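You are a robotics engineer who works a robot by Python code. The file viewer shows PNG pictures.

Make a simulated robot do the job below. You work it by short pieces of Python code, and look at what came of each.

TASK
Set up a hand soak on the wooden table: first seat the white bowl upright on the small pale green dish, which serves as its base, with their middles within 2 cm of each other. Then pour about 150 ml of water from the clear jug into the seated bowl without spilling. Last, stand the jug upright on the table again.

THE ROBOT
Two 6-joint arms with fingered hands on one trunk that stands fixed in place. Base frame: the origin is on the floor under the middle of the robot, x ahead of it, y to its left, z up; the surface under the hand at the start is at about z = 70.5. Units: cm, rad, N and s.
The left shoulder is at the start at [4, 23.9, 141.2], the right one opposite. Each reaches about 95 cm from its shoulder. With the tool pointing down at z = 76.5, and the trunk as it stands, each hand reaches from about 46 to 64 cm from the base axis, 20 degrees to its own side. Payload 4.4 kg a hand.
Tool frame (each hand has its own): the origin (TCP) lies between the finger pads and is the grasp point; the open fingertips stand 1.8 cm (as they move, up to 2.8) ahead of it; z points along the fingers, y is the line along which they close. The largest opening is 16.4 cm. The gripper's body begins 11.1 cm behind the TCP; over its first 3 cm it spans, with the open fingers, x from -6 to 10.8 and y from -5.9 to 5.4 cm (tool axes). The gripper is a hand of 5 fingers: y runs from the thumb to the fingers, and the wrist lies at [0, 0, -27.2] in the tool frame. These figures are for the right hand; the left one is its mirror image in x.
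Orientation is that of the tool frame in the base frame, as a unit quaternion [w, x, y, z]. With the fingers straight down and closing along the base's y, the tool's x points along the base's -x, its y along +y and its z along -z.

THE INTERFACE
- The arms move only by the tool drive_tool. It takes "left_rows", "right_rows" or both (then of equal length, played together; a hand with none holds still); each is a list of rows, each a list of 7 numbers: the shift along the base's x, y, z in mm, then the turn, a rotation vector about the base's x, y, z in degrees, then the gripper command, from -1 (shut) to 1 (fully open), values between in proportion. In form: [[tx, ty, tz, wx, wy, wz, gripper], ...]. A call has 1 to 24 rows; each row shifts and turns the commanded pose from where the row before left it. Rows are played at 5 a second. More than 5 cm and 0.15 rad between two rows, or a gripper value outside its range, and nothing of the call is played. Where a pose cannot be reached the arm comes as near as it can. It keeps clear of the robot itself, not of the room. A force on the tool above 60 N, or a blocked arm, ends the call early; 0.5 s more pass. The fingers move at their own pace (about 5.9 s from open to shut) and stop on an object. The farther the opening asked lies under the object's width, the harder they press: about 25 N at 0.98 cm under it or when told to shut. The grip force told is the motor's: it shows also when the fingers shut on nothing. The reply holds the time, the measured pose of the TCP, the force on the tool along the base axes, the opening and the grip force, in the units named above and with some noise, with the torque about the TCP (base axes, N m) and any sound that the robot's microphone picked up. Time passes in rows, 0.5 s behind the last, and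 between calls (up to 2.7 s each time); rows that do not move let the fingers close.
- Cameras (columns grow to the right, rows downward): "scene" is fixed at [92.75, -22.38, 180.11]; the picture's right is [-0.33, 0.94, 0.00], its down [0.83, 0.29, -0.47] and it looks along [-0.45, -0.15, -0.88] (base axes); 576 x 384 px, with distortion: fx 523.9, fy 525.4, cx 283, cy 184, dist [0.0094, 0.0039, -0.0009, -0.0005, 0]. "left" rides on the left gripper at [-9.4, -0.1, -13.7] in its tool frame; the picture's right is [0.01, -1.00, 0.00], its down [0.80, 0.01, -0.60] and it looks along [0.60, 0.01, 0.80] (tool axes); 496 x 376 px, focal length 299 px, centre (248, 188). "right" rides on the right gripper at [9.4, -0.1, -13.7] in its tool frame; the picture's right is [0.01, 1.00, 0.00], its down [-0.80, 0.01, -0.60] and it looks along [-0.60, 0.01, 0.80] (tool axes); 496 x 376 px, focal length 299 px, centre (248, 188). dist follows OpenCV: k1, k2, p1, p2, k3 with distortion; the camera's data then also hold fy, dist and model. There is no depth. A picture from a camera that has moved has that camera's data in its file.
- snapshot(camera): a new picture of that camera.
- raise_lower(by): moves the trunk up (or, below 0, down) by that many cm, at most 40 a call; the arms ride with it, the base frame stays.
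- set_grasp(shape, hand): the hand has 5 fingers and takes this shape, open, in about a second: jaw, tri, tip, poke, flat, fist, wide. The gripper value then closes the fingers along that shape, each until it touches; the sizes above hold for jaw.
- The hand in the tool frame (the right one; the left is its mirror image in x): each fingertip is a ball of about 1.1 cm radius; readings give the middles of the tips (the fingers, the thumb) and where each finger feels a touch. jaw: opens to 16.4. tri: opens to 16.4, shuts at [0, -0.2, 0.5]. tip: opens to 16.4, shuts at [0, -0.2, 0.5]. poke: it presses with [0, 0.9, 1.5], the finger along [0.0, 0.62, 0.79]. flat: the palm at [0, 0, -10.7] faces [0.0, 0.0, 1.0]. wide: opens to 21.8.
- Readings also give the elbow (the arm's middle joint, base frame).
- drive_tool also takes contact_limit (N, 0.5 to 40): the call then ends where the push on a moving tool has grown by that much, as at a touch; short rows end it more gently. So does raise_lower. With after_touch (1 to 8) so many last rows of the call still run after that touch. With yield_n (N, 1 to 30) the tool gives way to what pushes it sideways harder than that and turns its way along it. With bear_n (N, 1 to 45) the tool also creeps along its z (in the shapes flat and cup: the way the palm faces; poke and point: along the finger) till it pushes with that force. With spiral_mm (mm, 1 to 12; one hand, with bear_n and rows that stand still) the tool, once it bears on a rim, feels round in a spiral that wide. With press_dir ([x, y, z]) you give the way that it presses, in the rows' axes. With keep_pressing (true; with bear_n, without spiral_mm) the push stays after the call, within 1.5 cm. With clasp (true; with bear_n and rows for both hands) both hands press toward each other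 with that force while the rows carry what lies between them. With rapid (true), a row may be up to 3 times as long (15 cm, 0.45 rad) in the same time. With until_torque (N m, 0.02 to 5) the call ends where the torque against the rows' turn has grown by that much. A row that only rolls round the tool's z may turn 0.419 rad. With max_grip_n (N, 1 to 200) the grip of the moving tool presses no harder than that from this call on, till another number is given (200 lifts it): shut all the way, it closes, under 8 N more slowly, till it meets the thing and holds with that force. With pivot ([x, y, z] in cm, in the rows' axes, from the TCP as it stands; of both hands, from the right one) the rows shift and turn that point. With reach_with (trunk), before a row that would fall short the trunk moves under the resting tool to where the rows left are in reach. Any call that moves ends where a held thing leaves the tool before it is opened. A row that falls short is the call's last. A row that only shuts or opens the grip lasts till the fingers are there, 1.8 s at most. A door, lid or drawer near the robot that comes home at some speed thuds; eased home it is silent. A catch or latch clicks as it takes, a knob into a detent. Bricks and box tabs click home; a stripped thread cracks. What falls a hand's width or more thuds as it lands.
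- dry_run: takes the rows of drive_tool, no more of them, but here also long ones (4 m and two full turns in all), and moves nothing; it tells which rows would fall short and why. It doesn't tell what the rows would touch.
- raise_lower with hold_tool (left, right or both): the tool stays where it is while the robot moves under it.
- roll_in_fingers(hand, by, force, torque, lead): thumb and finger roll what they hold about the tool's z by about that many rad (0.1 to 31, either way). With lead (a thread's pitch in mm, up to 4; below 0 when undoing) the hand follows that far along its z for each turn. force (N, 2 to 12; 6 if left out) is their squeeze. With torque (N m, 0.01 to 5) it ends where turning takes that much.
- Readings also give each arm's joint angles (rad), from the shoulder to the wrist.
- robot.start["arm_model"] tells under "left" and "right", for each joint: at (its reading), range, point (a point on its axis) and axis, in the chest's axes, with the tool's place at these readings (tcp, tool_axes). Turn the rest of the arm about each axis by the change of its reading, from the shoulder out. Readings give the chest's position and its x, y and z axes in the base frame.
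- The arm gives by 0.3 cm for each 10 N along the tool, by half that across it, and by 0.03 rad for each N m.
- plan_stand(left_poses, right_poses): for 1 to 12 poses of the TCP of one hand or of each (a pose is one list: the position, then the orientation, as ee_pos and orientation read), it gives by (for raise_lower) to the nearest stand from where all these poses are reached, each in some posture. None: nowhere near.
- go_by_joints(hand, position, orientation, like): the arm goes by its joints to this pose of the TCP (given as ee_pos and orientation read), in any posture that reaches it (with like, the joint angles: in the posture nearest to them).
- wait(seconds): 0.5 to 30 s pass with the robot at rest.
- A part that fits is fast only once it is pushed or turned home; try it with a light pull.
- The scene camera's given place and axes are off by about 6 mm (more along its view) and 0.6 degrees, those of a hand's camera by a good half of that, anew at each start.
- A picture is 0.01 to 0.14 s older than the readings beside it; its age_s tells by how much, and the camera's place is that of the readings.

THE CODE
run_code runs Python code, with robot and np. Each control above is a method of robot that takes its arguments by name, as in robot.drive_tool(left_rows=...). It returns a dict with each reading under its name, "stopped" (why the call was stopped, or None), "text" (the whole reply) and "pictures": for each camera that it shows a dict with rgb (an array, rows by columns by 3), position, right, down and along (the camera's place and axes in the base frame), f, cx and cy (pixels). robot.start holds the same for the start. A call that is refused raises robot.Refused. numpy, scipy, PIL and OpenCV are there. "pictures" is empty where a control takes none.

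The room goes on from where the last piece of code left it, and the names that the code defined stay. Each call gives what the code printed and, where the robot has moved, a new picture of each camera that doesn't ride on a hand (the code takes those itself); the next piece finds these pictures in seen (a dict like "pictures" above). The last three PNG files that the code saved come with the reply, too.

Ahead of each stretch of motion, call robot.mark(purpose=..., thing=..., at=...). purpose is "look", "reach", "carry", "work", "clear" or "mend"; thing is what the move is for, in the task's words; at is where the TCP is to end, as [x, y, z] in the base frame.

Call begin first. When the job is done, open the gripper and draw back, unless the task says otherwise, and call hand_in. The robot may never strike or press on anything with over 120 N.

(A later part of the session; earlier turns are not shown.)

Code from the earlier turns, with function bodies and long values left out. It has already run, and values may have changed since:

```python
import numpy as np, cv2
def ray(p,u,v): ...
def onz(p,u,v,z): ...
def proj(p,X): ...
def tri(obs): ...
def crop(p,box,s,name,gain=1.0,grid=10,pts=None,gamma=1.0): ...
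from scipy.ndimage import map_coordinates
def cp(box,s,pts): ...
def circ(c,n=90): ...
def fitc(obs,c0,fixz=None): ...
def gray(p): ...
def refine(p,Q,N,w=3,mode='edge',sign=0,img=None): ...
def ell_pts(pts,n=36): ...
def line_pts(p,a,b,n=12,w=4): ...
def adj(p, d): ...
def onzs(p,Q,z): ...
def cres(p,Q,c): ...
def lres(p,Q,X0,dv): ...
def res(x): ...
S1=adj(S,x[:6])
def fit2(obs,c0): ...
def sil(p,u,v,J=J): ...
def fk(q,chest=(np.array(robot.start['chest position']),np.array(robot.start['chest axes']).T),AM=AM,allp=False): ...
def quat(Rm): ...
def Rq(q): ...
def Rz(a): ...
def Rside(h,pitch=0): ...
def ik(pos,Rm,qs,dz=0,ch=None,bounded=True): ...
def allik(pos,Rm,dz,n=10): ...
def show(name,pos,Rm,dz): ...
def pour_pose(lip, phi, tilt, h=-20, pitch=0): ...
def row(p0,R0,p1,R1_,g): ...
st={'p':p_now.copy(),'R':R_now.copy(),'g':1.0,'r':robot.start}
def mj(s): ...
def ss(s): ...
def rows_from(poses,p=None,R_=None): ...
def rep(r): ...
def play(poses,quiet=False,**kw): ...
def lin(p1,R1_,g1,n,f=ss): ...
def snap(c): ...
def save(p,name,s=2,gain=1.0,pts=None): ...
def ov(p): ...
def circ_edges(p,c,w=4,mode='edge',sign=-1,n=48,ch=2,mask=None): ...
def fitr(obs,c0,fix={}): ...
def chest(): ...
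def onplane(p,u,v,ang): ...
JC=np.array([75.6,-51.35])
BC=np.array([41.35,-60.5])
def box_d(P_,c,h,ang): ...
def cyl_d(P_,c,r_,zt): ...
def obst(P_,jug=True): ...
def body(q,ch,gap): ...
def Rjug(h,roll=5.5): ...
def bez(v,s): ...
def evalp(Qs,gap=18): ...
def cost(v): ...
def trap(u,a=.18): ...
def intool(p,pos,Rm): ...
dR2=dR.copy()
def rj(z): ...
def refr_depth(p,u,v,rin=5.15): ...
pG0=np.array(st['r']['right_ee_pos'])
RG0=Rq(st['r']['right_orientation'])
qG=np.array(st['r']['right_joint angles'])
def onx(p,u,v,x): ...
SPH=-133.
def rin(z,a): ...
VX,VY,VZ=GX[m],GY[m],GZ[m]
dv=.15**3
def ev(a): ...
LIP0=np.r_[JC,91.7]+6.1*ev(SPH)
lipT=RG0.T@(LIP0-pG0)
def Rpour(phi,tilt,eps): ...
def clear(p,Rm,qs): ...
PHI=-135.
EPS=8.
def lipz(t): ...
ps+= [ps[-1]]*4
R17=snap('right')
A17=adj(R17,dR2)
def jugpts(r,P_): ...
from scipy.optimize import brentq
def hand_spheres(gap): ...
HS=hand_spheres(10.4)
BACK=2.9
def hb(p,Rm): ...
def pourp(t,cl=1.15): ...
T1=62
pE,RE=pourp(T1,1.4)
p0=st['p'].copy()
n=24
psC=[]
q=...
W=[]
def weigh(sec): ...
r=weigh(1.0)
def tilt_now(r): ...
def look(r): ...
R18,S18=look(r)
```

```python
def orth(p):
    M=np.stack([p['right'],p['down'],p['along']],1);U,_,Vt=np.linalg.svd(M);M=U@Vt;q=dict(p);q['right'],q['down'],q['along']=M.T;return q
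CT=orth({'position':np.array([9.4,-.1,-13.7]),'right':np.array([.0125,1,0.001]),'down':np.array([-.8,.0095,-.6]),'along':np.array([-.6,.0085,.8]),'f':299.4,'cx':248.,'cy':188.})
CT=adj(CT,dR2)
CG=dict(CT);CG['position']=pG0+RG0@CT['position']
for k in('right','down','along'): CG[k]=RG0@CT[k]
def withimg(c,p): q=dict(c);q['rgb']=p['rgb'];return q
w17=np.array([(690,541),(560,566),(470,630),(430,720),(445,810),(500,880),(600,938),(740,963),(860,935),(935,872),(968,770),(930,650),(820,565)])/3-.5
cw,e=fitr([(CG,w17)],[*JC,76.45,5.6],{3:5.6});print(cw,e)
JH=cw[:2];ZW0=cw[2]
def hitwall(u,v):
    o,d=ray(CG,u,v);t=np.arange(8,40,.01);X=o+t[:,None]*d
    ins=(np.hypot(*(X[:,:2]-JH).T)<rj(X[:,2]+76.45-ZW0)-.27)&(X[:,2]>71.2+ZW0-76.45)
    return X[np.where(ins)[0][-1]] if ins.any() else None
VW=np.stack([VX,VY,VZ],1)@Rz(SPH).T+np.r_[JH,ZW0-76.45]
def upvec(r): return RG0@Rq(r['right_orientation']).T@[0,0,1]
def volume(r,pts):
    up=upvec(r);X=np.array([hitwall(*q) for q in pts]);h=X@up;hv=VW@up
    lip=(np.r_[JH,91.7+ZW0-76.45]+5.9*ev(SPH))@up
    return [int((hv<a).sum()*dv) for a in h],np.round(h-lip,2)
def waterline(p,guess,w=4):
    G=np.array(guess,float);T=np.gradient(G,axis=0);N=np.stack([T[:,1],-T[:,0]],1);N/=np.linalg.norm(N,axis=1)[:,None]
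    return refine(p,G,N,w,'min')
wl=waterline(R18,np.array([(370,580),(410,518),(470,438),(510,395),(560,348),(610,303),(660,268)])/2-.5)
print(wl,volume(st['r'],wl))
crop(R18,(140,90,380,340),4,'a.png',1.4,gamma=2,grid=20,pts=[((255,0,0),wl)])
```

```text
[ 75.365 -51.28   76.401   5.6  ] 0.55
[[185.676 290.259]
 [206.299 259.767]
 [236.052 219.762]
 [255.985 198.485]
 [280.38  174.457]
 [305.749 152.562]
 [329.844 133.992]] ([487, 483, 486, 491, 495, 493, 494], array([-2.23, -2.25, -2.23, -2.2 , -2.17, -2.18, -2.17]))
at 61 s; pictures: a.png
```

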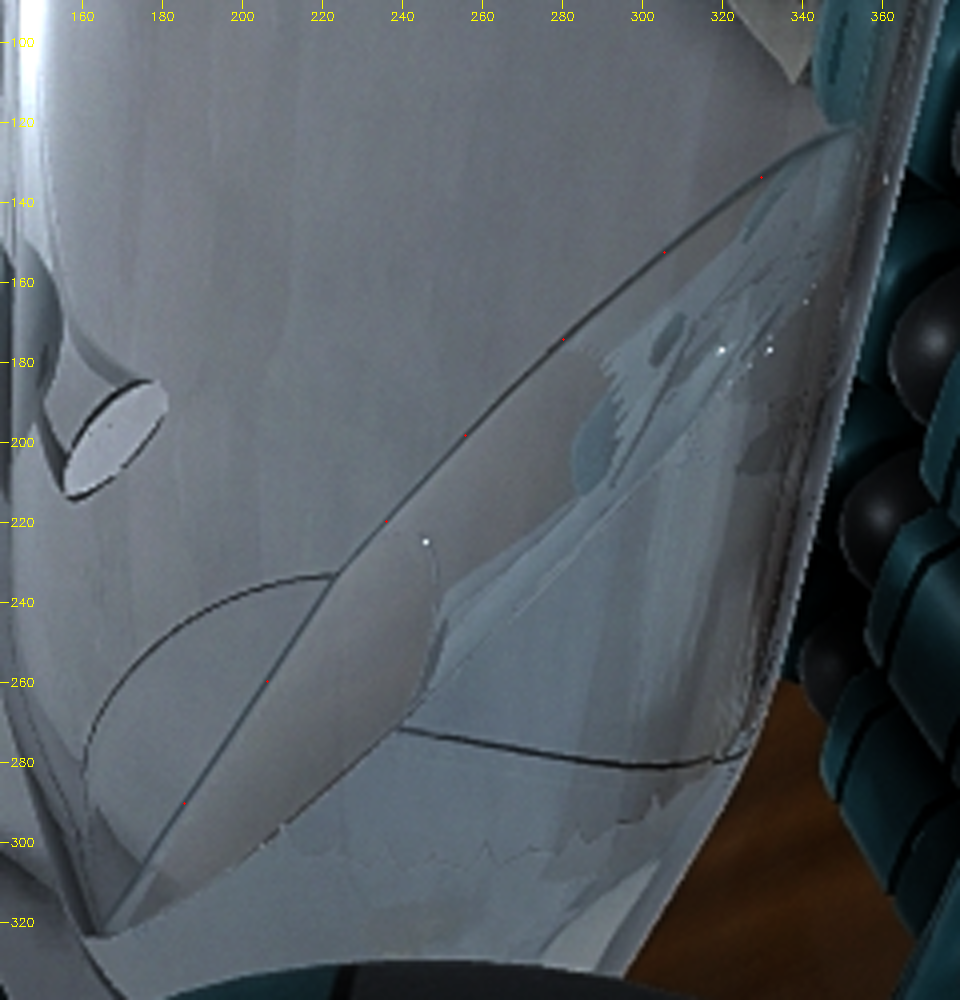

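```python
robot.mark(purpose='work',thing='clear jug',at=[float(v) for v in pourp(77)[0]])
cur={'t':T1,'cl':1.4}
def tilt_to(t1,n,hold=0,cl=1.15):
    ps=[(*pourp(cur['t']+(t1-cur['t'])*ss(s),cur['cl']+(cl-cur['cl'])*s),-1) for s in np.arange(1,n+1)/n]
    r=play(ps+[ps[-1]]*hold,quiet=True);cur['t']=t1;cur['cl']=cl
    print('t',r['t'],r['right_contact_force'],r.get('right_mean force'),r['right_wrist_torque'],[l for l in r['text'].split('\n') if 'sound' in l or 'hear' in l or 'touch' in l]);return r
def predline(r,V):
    up=upvec(r);h=np.sort(VW@up)[int(V/dv)];out=[]
    a=np.radians(np.arange(-110,60,.25))
    for z in np.arange(72.5,84,1.0):
        ri=rj(z)-.27;X=np.stack([JH[0]+ri*np.cos(a),JH[1]+ri*np.sin(a),np.full(len(a),z+ZW0-76.45)],1);e=X@up-h;i=np.abs(e).argmin()
        if abs(e[i])<.03: out.append(X[i])
    return proj(CG,np.array(out))
def measure(r,p):
    g=cv2.GaussianBlur(gray(p),(0,0),.8)-cv2.GaussianBlur(gray(p),(0,0),3);sc=[]
    Vs=np.arange(270,530,6)
    for V in Vs: Q=predline(r,V);sc.append(np.median(map_coordinates(g,[Q[:,1],Q[:,0]],order=1)))
    V=Vs[np.argmin(sc)];wl=waterline(p,predline(r,V),2.5);v,h=volume(r,wl);print('V',np.median(v),v,'level-lip',np.median(h))
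    crop(p,(160,40,420,340),3,'c.png',1.4,gamma=2,grid=20,pts=[((255,0,0),wl)]);return np.median(v)
r=tilt_to(72.5,12,3)
R19,S19=look(r);measure(r,R19)
```

```text
t 64.0 [-0.6, -0.2, -13.3] [0.39, -0.05, -13.11] [-0.18, 0.2, 0.01] ['right_touch: [[4.25, 5.23, 0.49], [1.35, 5.18, 0.5], [-1.42, 5.19, 0.44], [-4.23, 5.33, 0.51], [-0.19, -5.8, 0.25]]']
tilt [  72.14 -134.61] lip [ 43.508 -58.482  87.825]
V 350.0 [347, 353, 348, 350, 346, 349, 355, 363, 362] level-lip -0.51
at 64 s; pictures: scene, a.png, b.png, c.png
```

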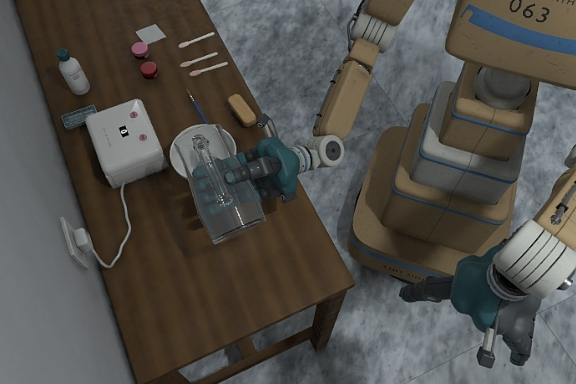

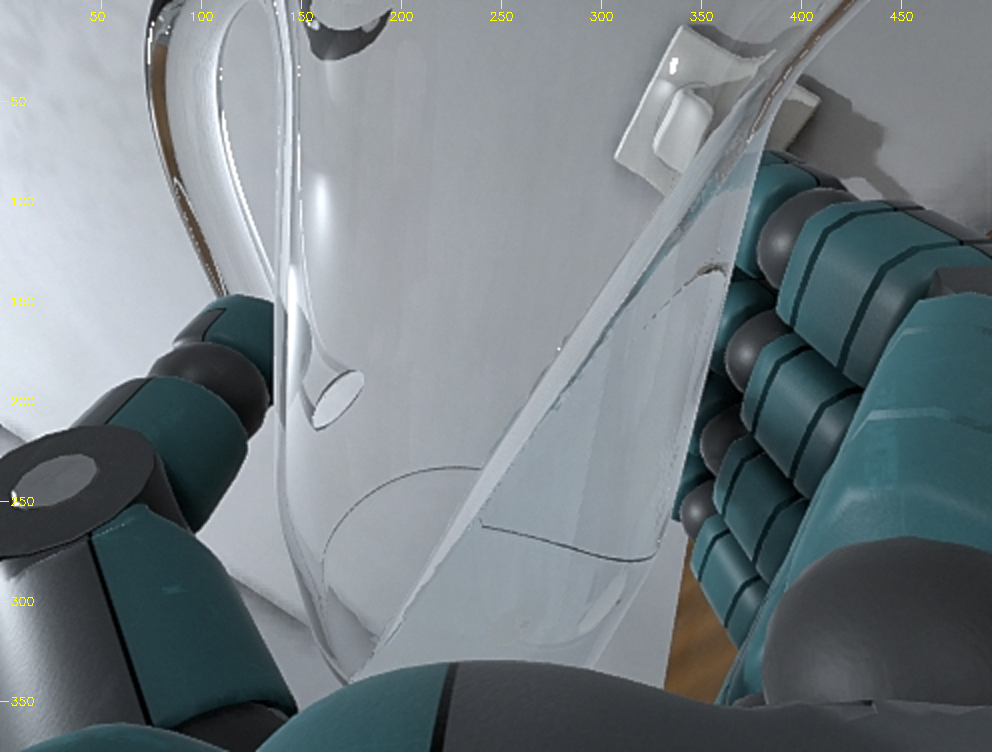

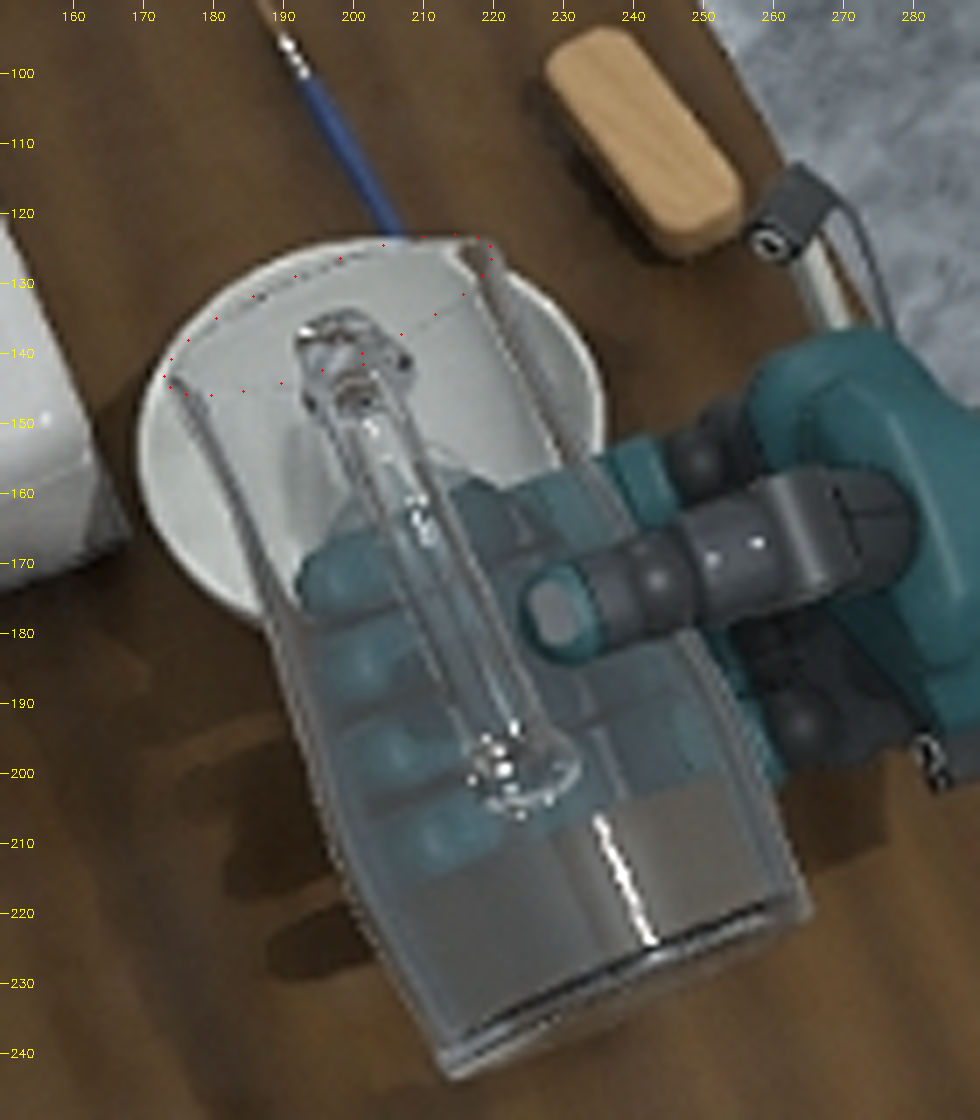

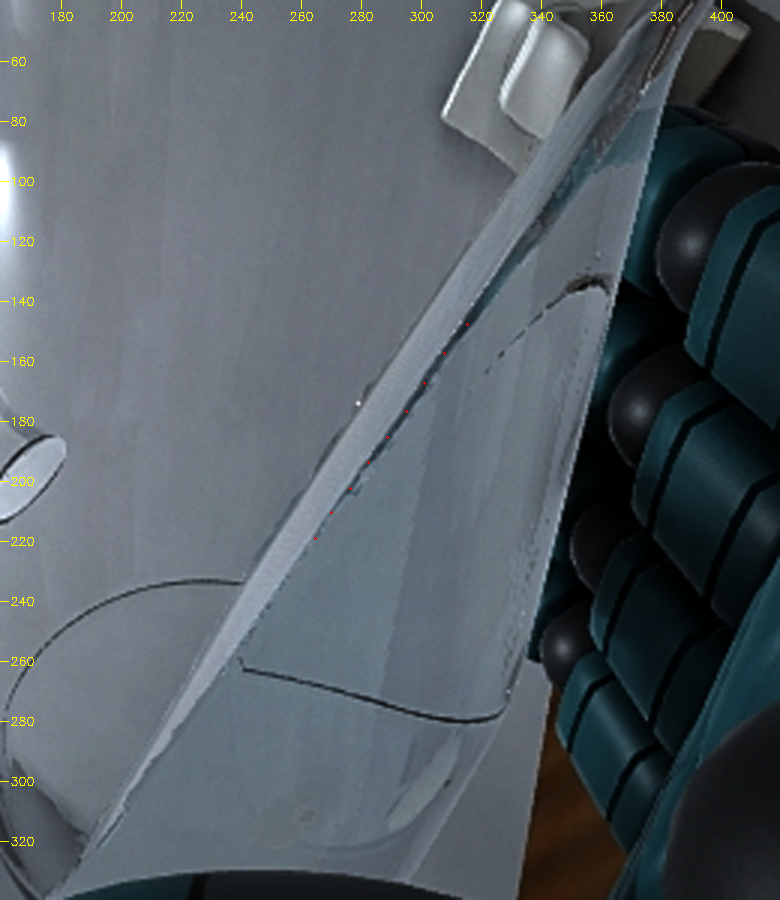

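```python
def hitwall(u,v,near=False):
    o,d=ray(CG,u,v);t=np.arange(5,40,.01);X=o+t[:,None]*d
    ins=(np.hypot(*(X[:,:2]-JH).T)<rj(X[:,2]+76.45-ZW0)-.27)&(X[:,2]>71.2+ZW0-76.45)
    return X[np.where(ins)[0][0 if near else -1]] if ins.any() else None
def volume(r,pts,near=False):
    up=upvec(r);X=np.array([hitwall(*q,near) for q in pts]);h=X@up;hv=VW@up
    lip=(np.r_[JH,91.7+ZW0-76.45]+5.9*ev(SPH))@up
    return [int((hv<a).sum()*dv) for a in h],np.round(h-lip,2)
bx=(160,40,420,340)
print('far',volume(st['r'],cp(bx,3,[(243,581),(300,490),(370,385),(440,280),(500,200)])))
print('near',volume(st['r'],cp(bx,3,[(200,705),(315,538),(407,411),(467,324),(520,250)]),True))
def outline(r,V):
    up=upvec(r);h=np.sort(VW@up)[int(V/dv)];out=[];a=np.radians(np.arange(0,360,.25))
    for z in np.arange(71.5,88,.7):
        ri=rj(z)-.27;X=np.stack([JH[0]+ri*np.cos(a),JH[1]+ri*np.sin(a),np.full(len(a),z+ZW0-76.45)],1);e=X@up-h
        out+=list(X[np.where(e*np.roll(e,1)<0)[0]])
    return proj(CG,np.array(out))
def showlev(r,p,Vs=(490,415,340)):
    crop(p,bx,4,'c.png',1.4,gamma=2,grid=20,pts=[(c,outline(r,V)) for c,V in zip([(255,0,0),(255,255,0),(0,255,0)],Vs)])
R20,S20=look(st['r']);showlev(st['r'],R20)
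```

```text
far ([508, 516, 511, 511, 496], array([0.51, 0.55, 0.53, 0.53, 0.44]))
near ([490, 484, 470, 464, 456], array([0.41, 0.37, 0.29, 0.25, 0.2 ]))
tilt [  72.14 -134.61] lip [ 43.508 -58.482  87.825]
at 67 s; pictures: a.png, b.png, c.png
```

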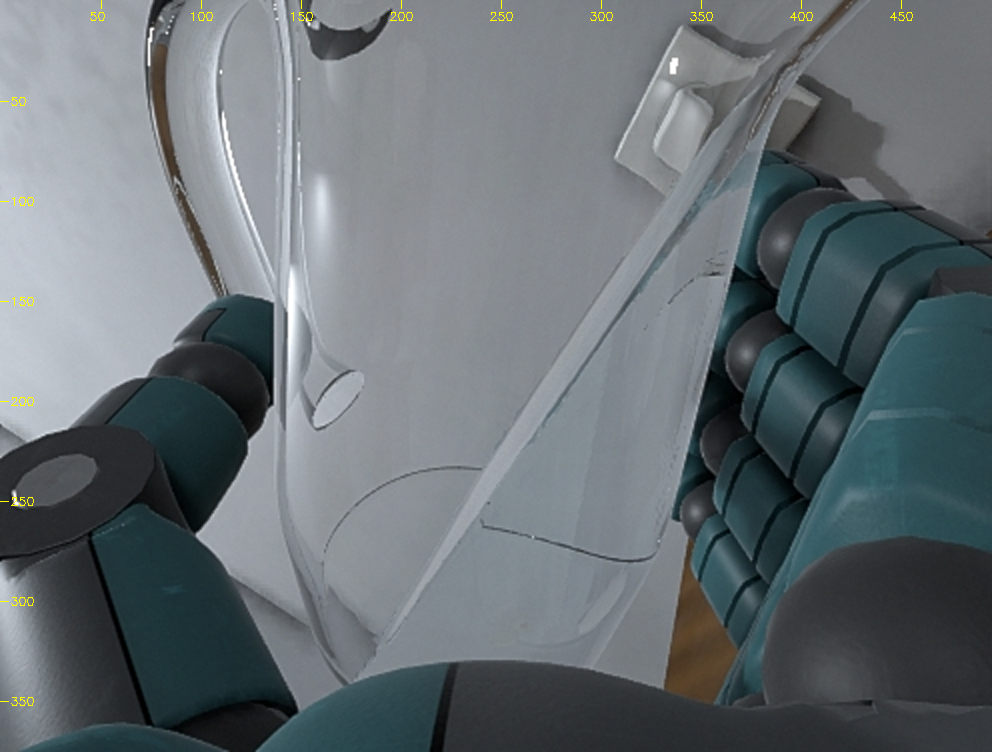

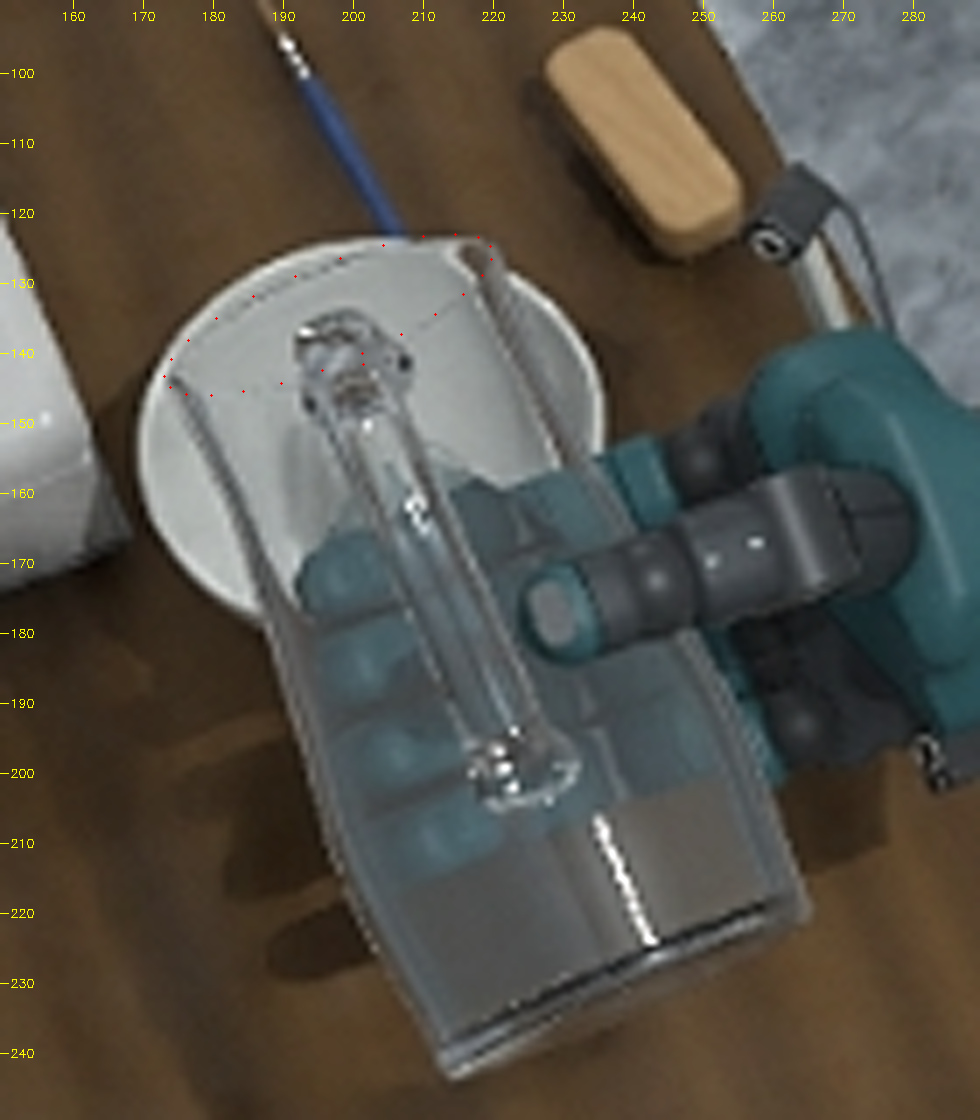

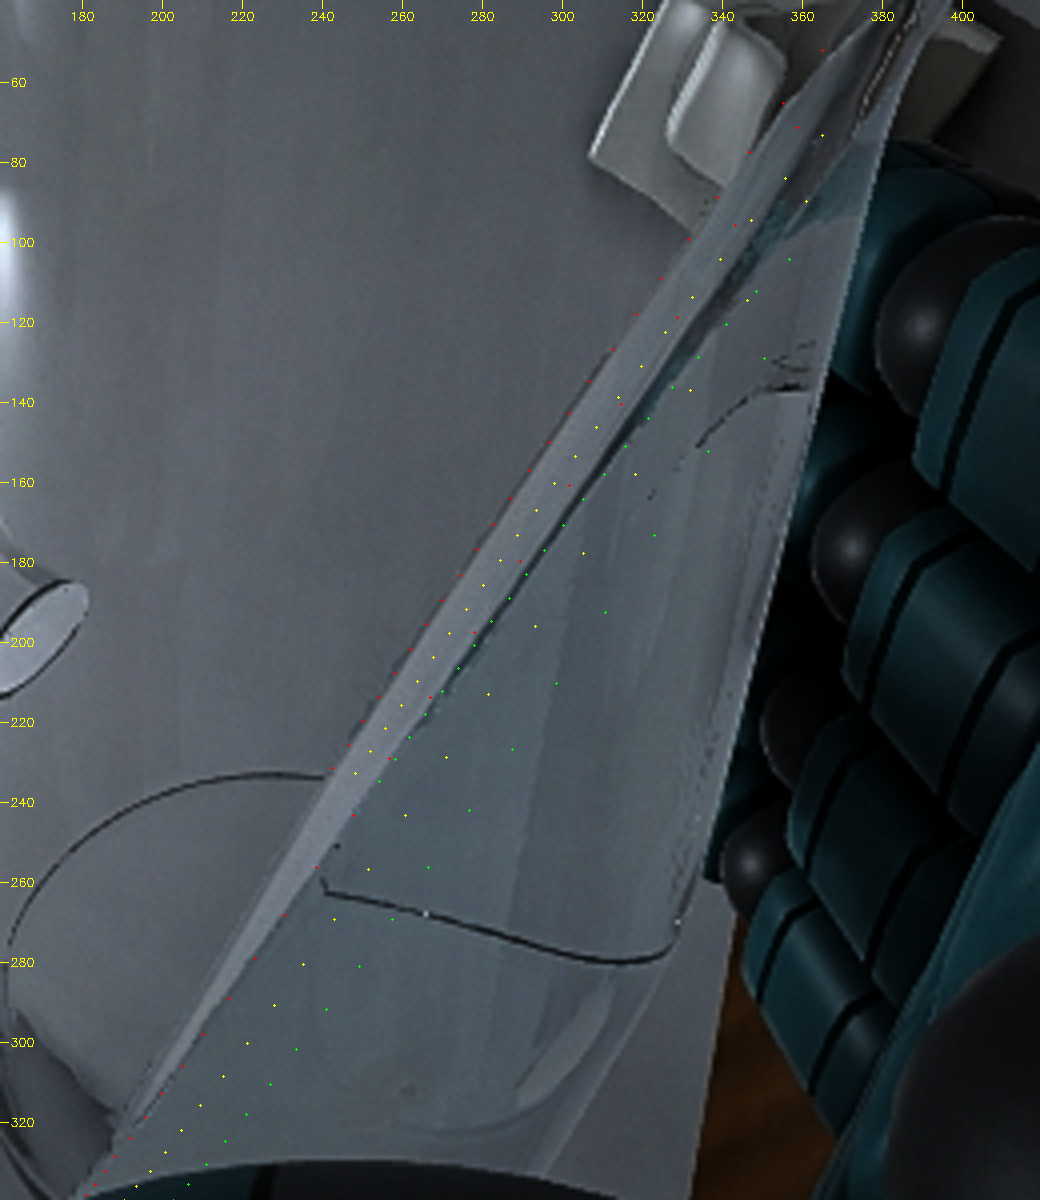

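```python
r=tilt_to(76.5,7,5)
R21,S21=look(r);showlev(r,R21)
```

```text
t 72.6 [0.7, 0.5, -12.4] [0.06, -0.12, -12.81] [-0.18, 0.2, 0.02] ['right_touch: [[4.26, 5.3, 0.49], [1.43, 5.29, 0.51], [-1.39, 5.31, 0.51], [-4.18, 5.28, 0.54], [-0.21, -5.85, 0.28]]']
tilt [  76.23 -134.69] lip [ 43.333 -58.44   87.489]
at 73 s; pictures: scene, a.png, b.png, c.png
```

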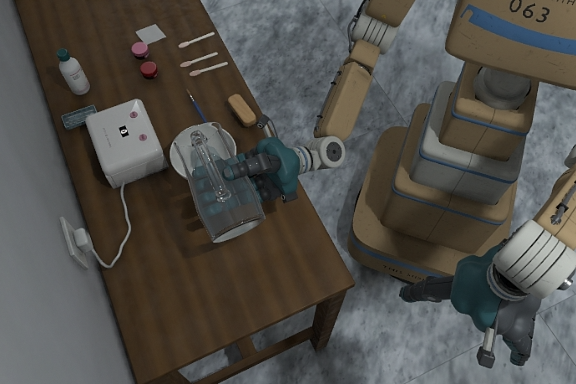

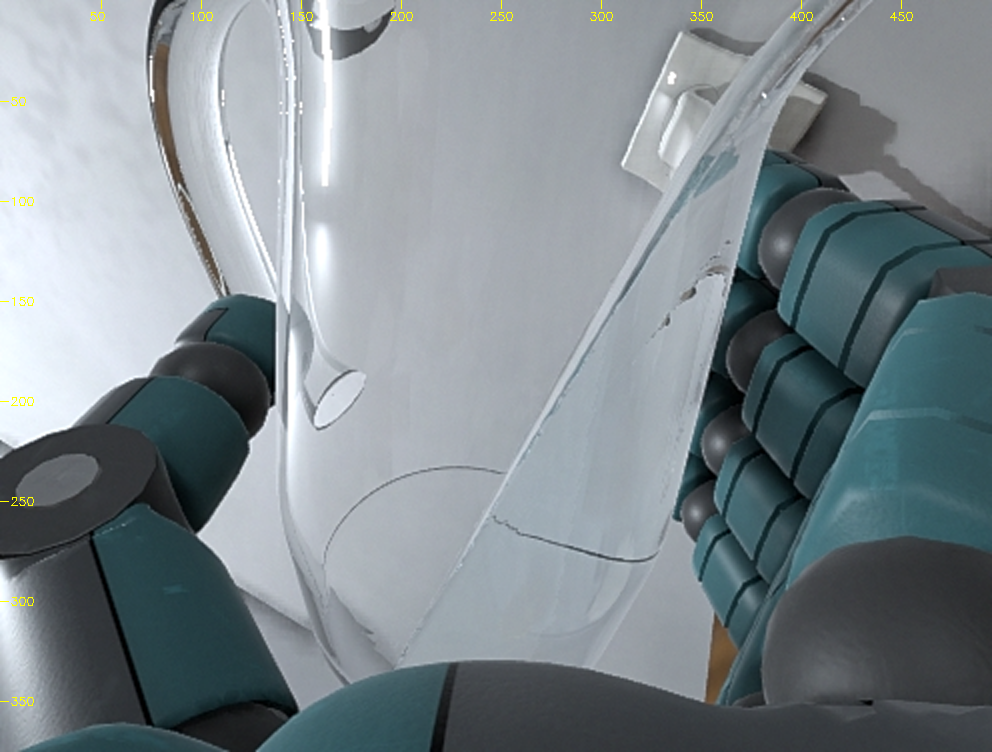

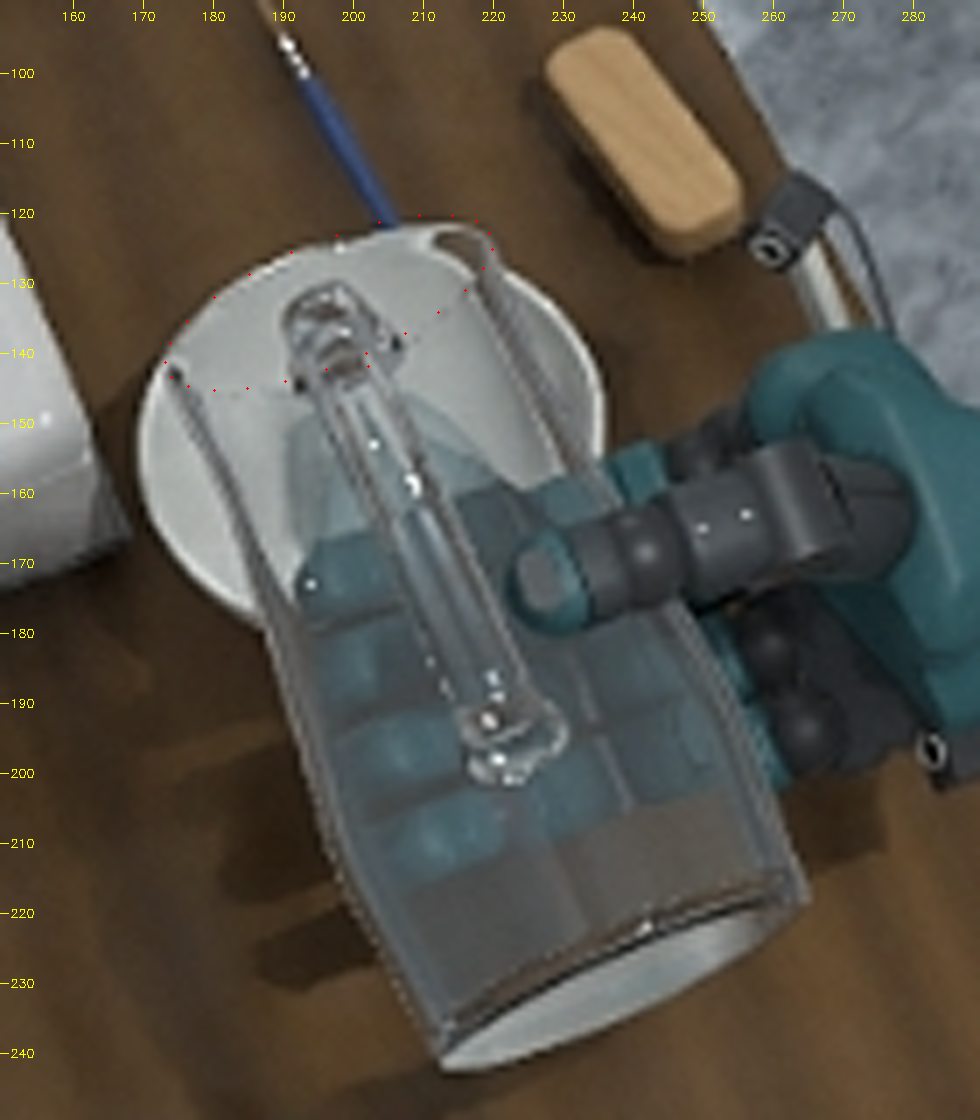

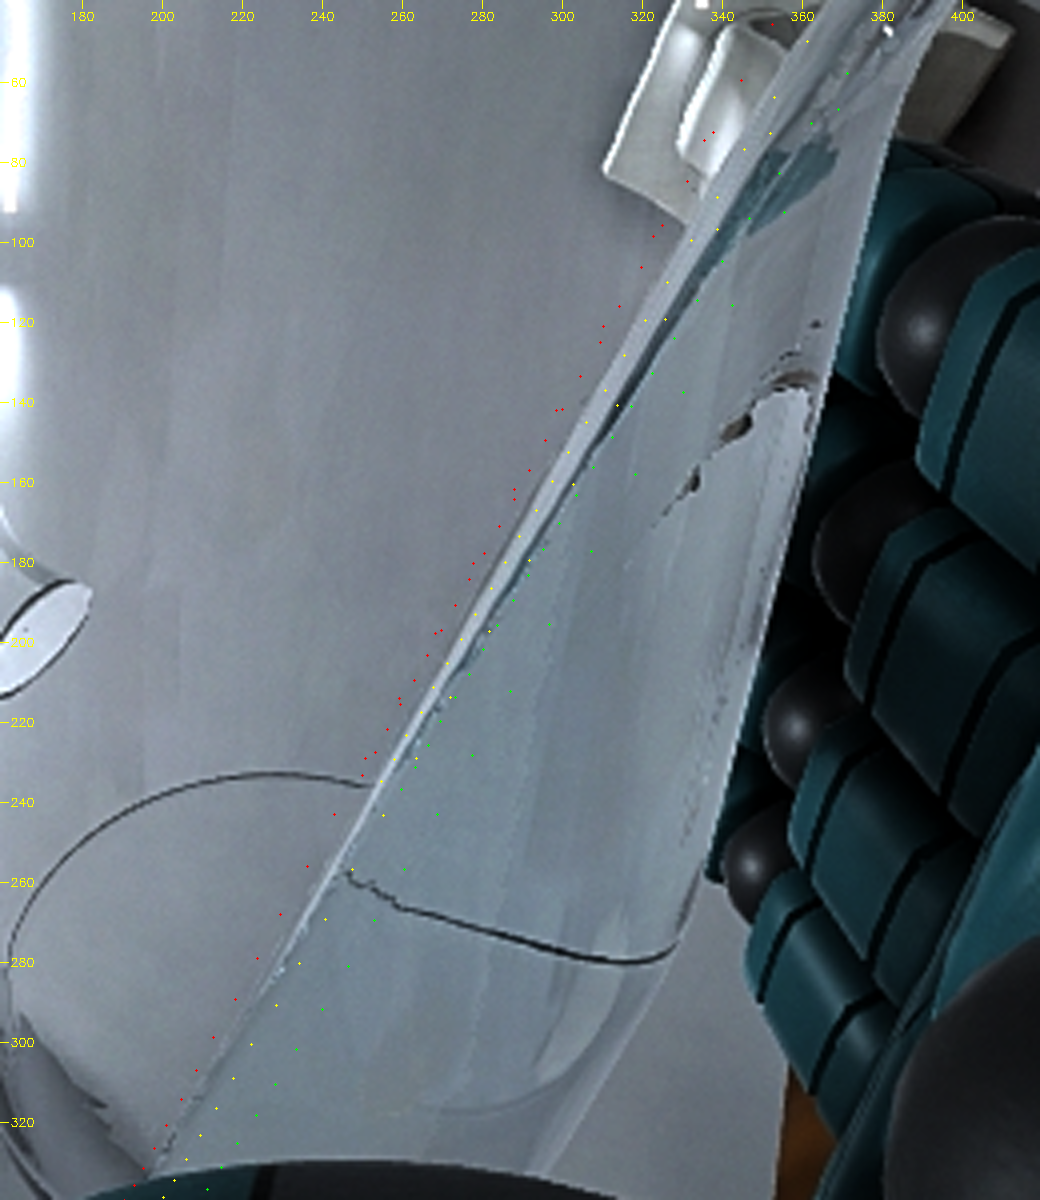

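```python
r=weigh(1.5)
R22,S22=look(r);showlev(r,R22)
def shift(p,ref=R18,box=(150,178,186,220)):
    x0,y0,x1,y1=box;f=lambda q:cv2.resize((lambda g:(g-cv2.GaussianBlur(g,(0,0),2)).astype(np.float32))(gray(q)),None,fx=4,fy=4,interpolation=cv2.INTER_CUBIC)
    m=cv2.matchTemplate(f(p)[4*y0-32:4*y1+32,4*x0-32:4*x1+32],f(ref)[4*y0:4*y1,4*x0:4*x1],cv2.TM_CCOEFF_NORMED);j,i=np.unravel_index(m.argmax(),m.shape);return (i-32)/4,(j-32)/4
print([shift(p) for p in (R17,R20,R21,R22)],[shift(p,box=(165,228,215,275)) for p in (R20,R21,R22)])
```

```text
t 77.3 mean [-0.04, 0.06, -12.31] tq [-0.23, 0.14, 0.0]
tilt [  76.23 -134.69] lip [ 43.373 -58.57   87.339]
[(np.float64(-1.25), np.float64(-0.5)), (np.float64(0.25), np.float64(0.0)), (np.float64(1.0), np.float64(-0.25)), (np.float64(1.0), np.float64(-0.25))] [(np.float64(0.25), np.float64(0.0)), (np.float64(0.75), np.float64(0.0)), (np.float64(0.5), np.float64(0.0))]
at 78 s; pictures: scene, a.png, b.png, c.png
```

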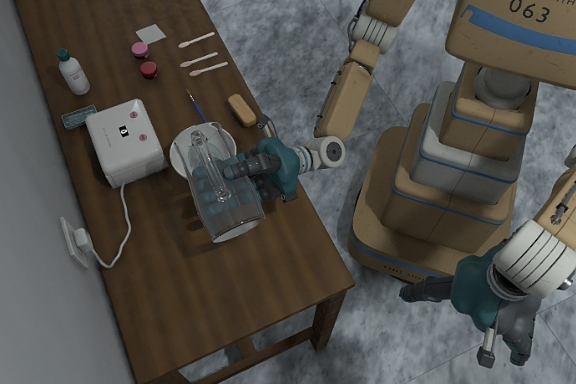

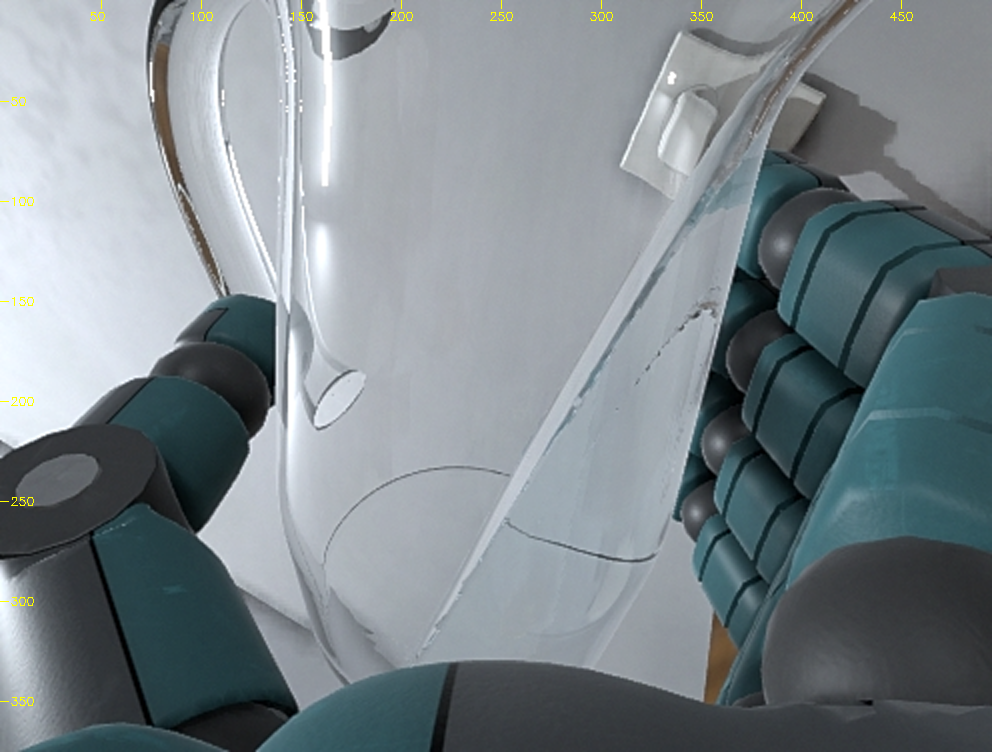

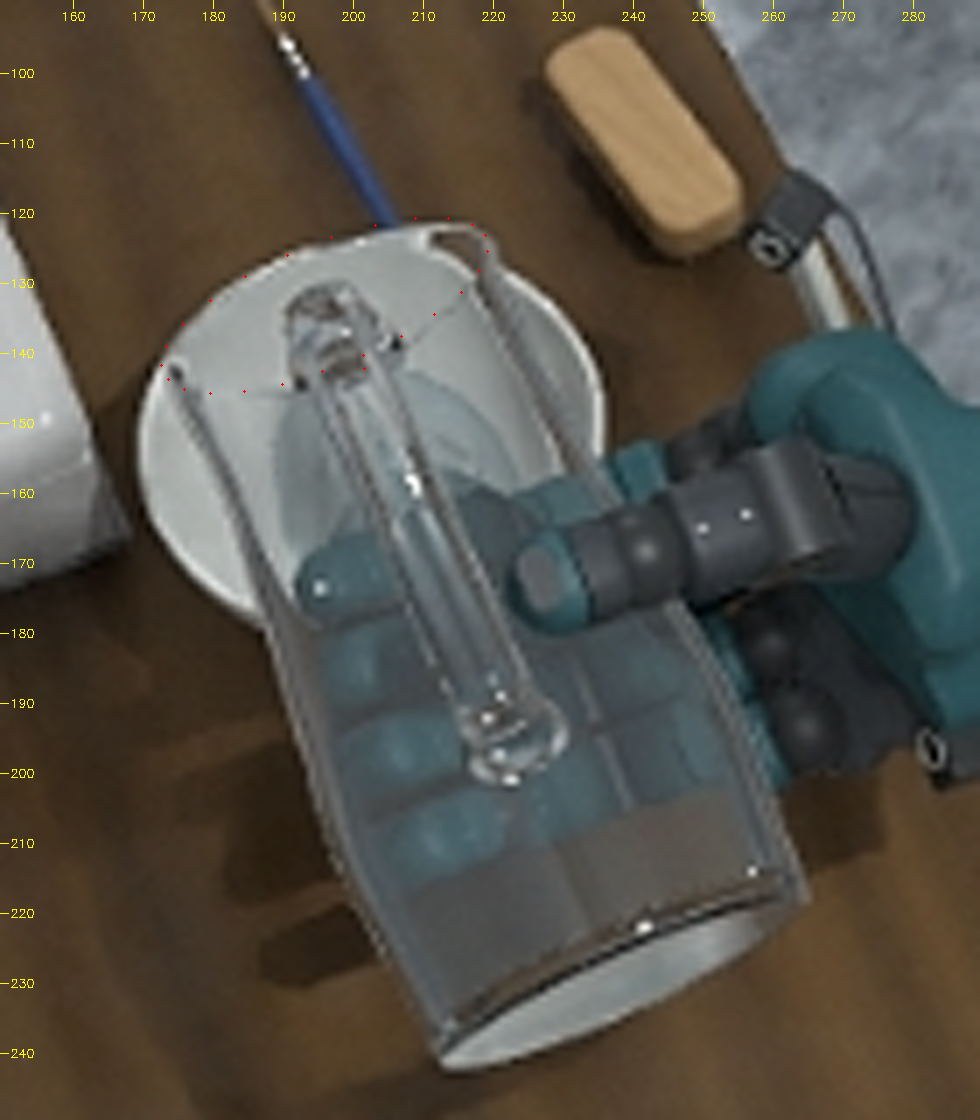

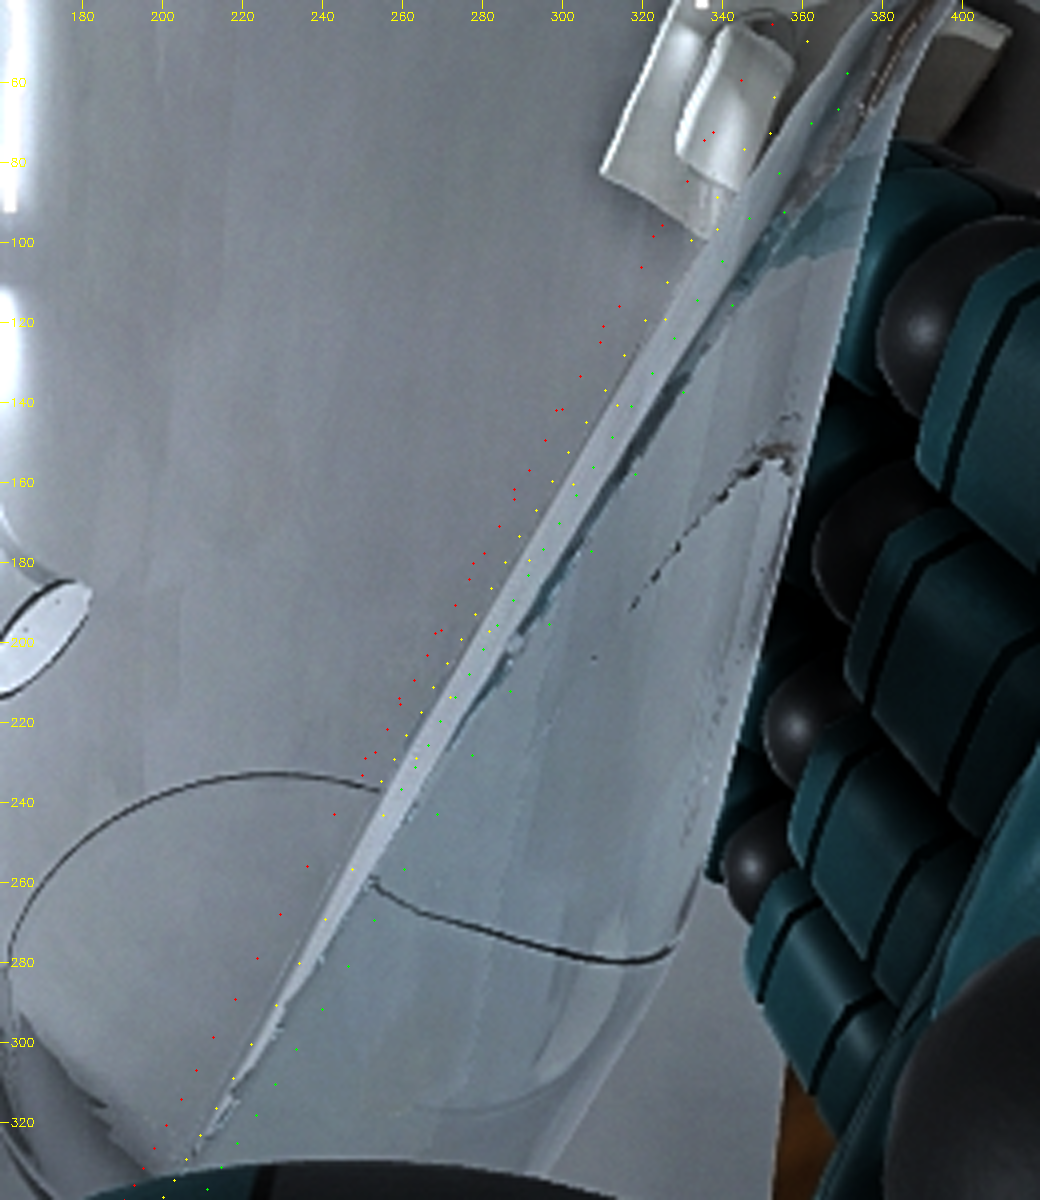

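```python
r=tilt_to(78.6,4,7)
r=weigh(1.5)
R23,S23=look(r);showlev(r,R23,(380,340,300))
```

```text
t 82.7 [-0.3, -0.2, -11.8] [-0.13, 0.03, -11.82] [-0.21, 0.12, 0.0] ['right_touch: [[4.32, 5.3, 0.48], [1.43, 5.26, 0.47], [-1.35, 5.31, 0.47], [-4.25, 5.31, 0.43], [-0.16, -5.84, 0.31]]']
t 84.3 mean [-0.01, 0.17, -11.72] tq [-0.19, 0.15, -0.04]
tilt [  78.25 -134.64] lip [ 43.485 -58.547  87.166]
at 85 s; pictures: scene, a.png, b.png, c.png
```

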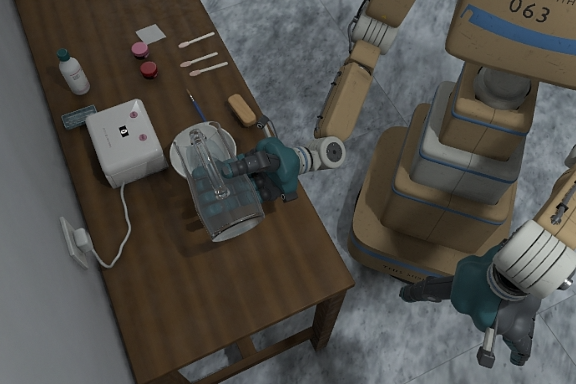

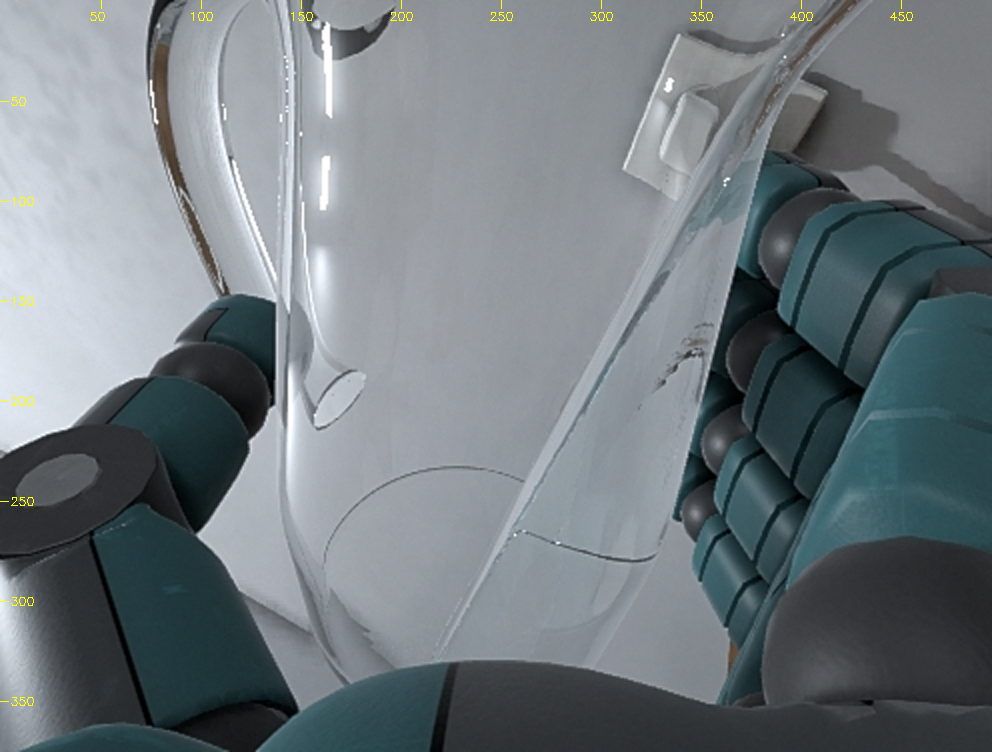

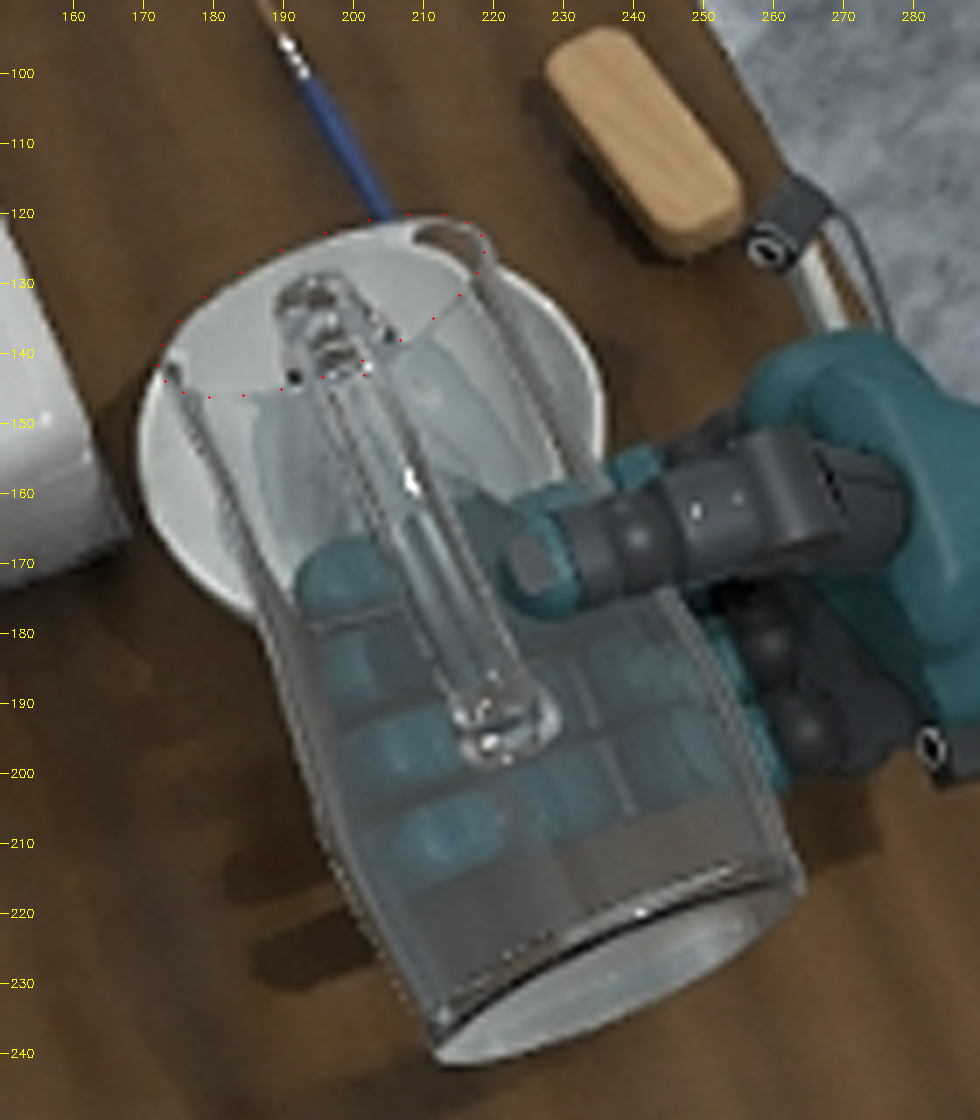

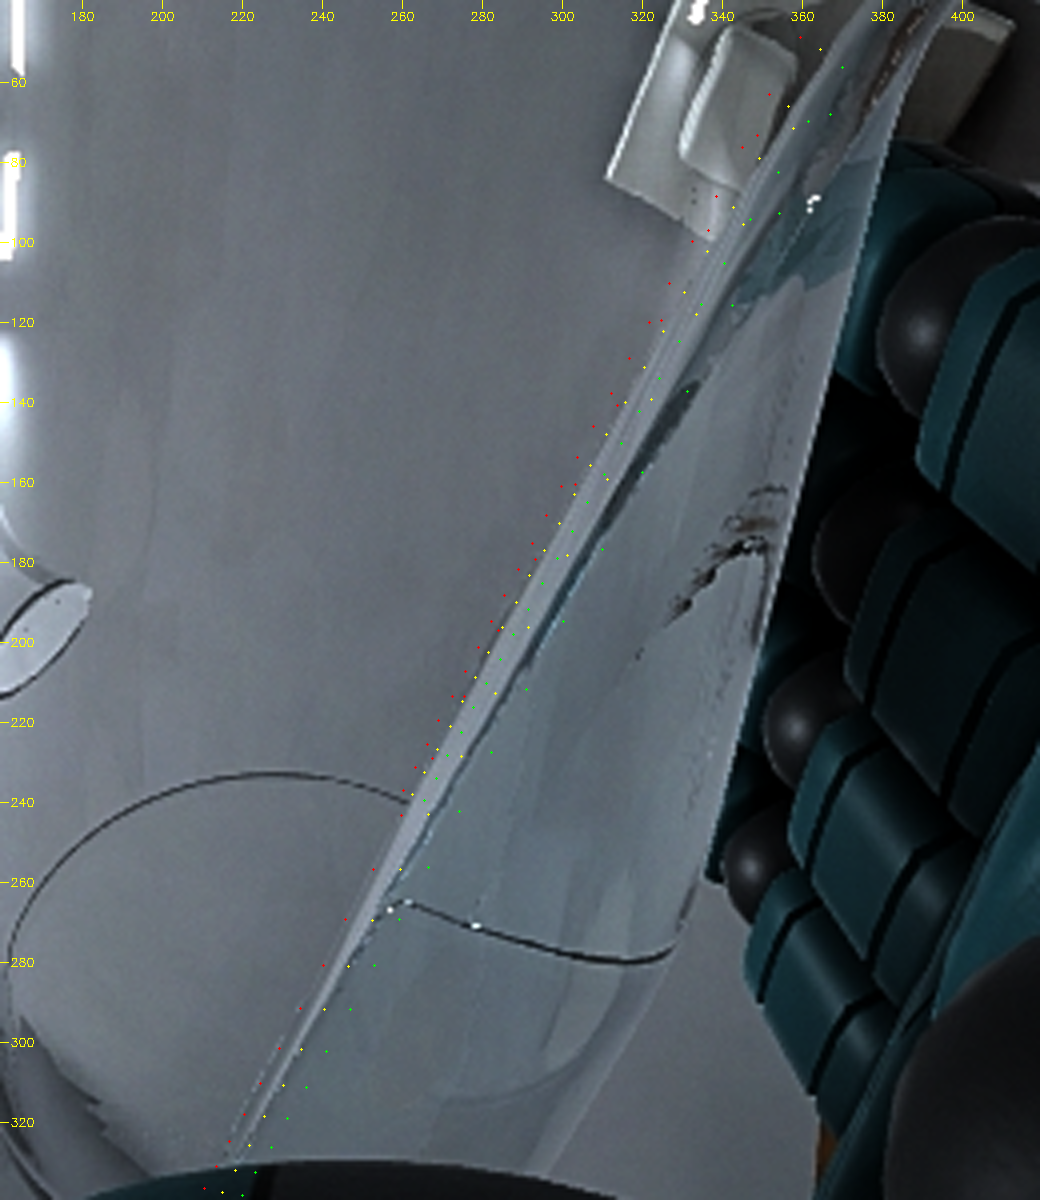

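```python
r=tilt_to(62,8,0,cl=1.4)
r=weigh(1.5)
R24,S24=look(r);measure(r,R24)
```

```text
t 89.3 [0.6, -0.5, -11.9] None [-0.21, 0.2, -0.01] ['right_touch: [[4.27, 5.2, 0.42], [1.45, 5.35, 0.51], [-1.44, 5.28, 0.47], [-4.29, 5.29, 0.49], [-0.2, -5.79, 0.26]]']
t 90.9 mean [0.06, 0.32, -11.46] tq [-0.19, 0.23, 0.01]
tilt [  62.06 -134.67] lip [ 43.569 -58.468  89.822]
V 318.0 [314, 315, 317, 319, 322, 320, 321, 319, 317, 316] level-lip -3.425
at 91 s; pictures: scene, a.png, b.png, c.png
```

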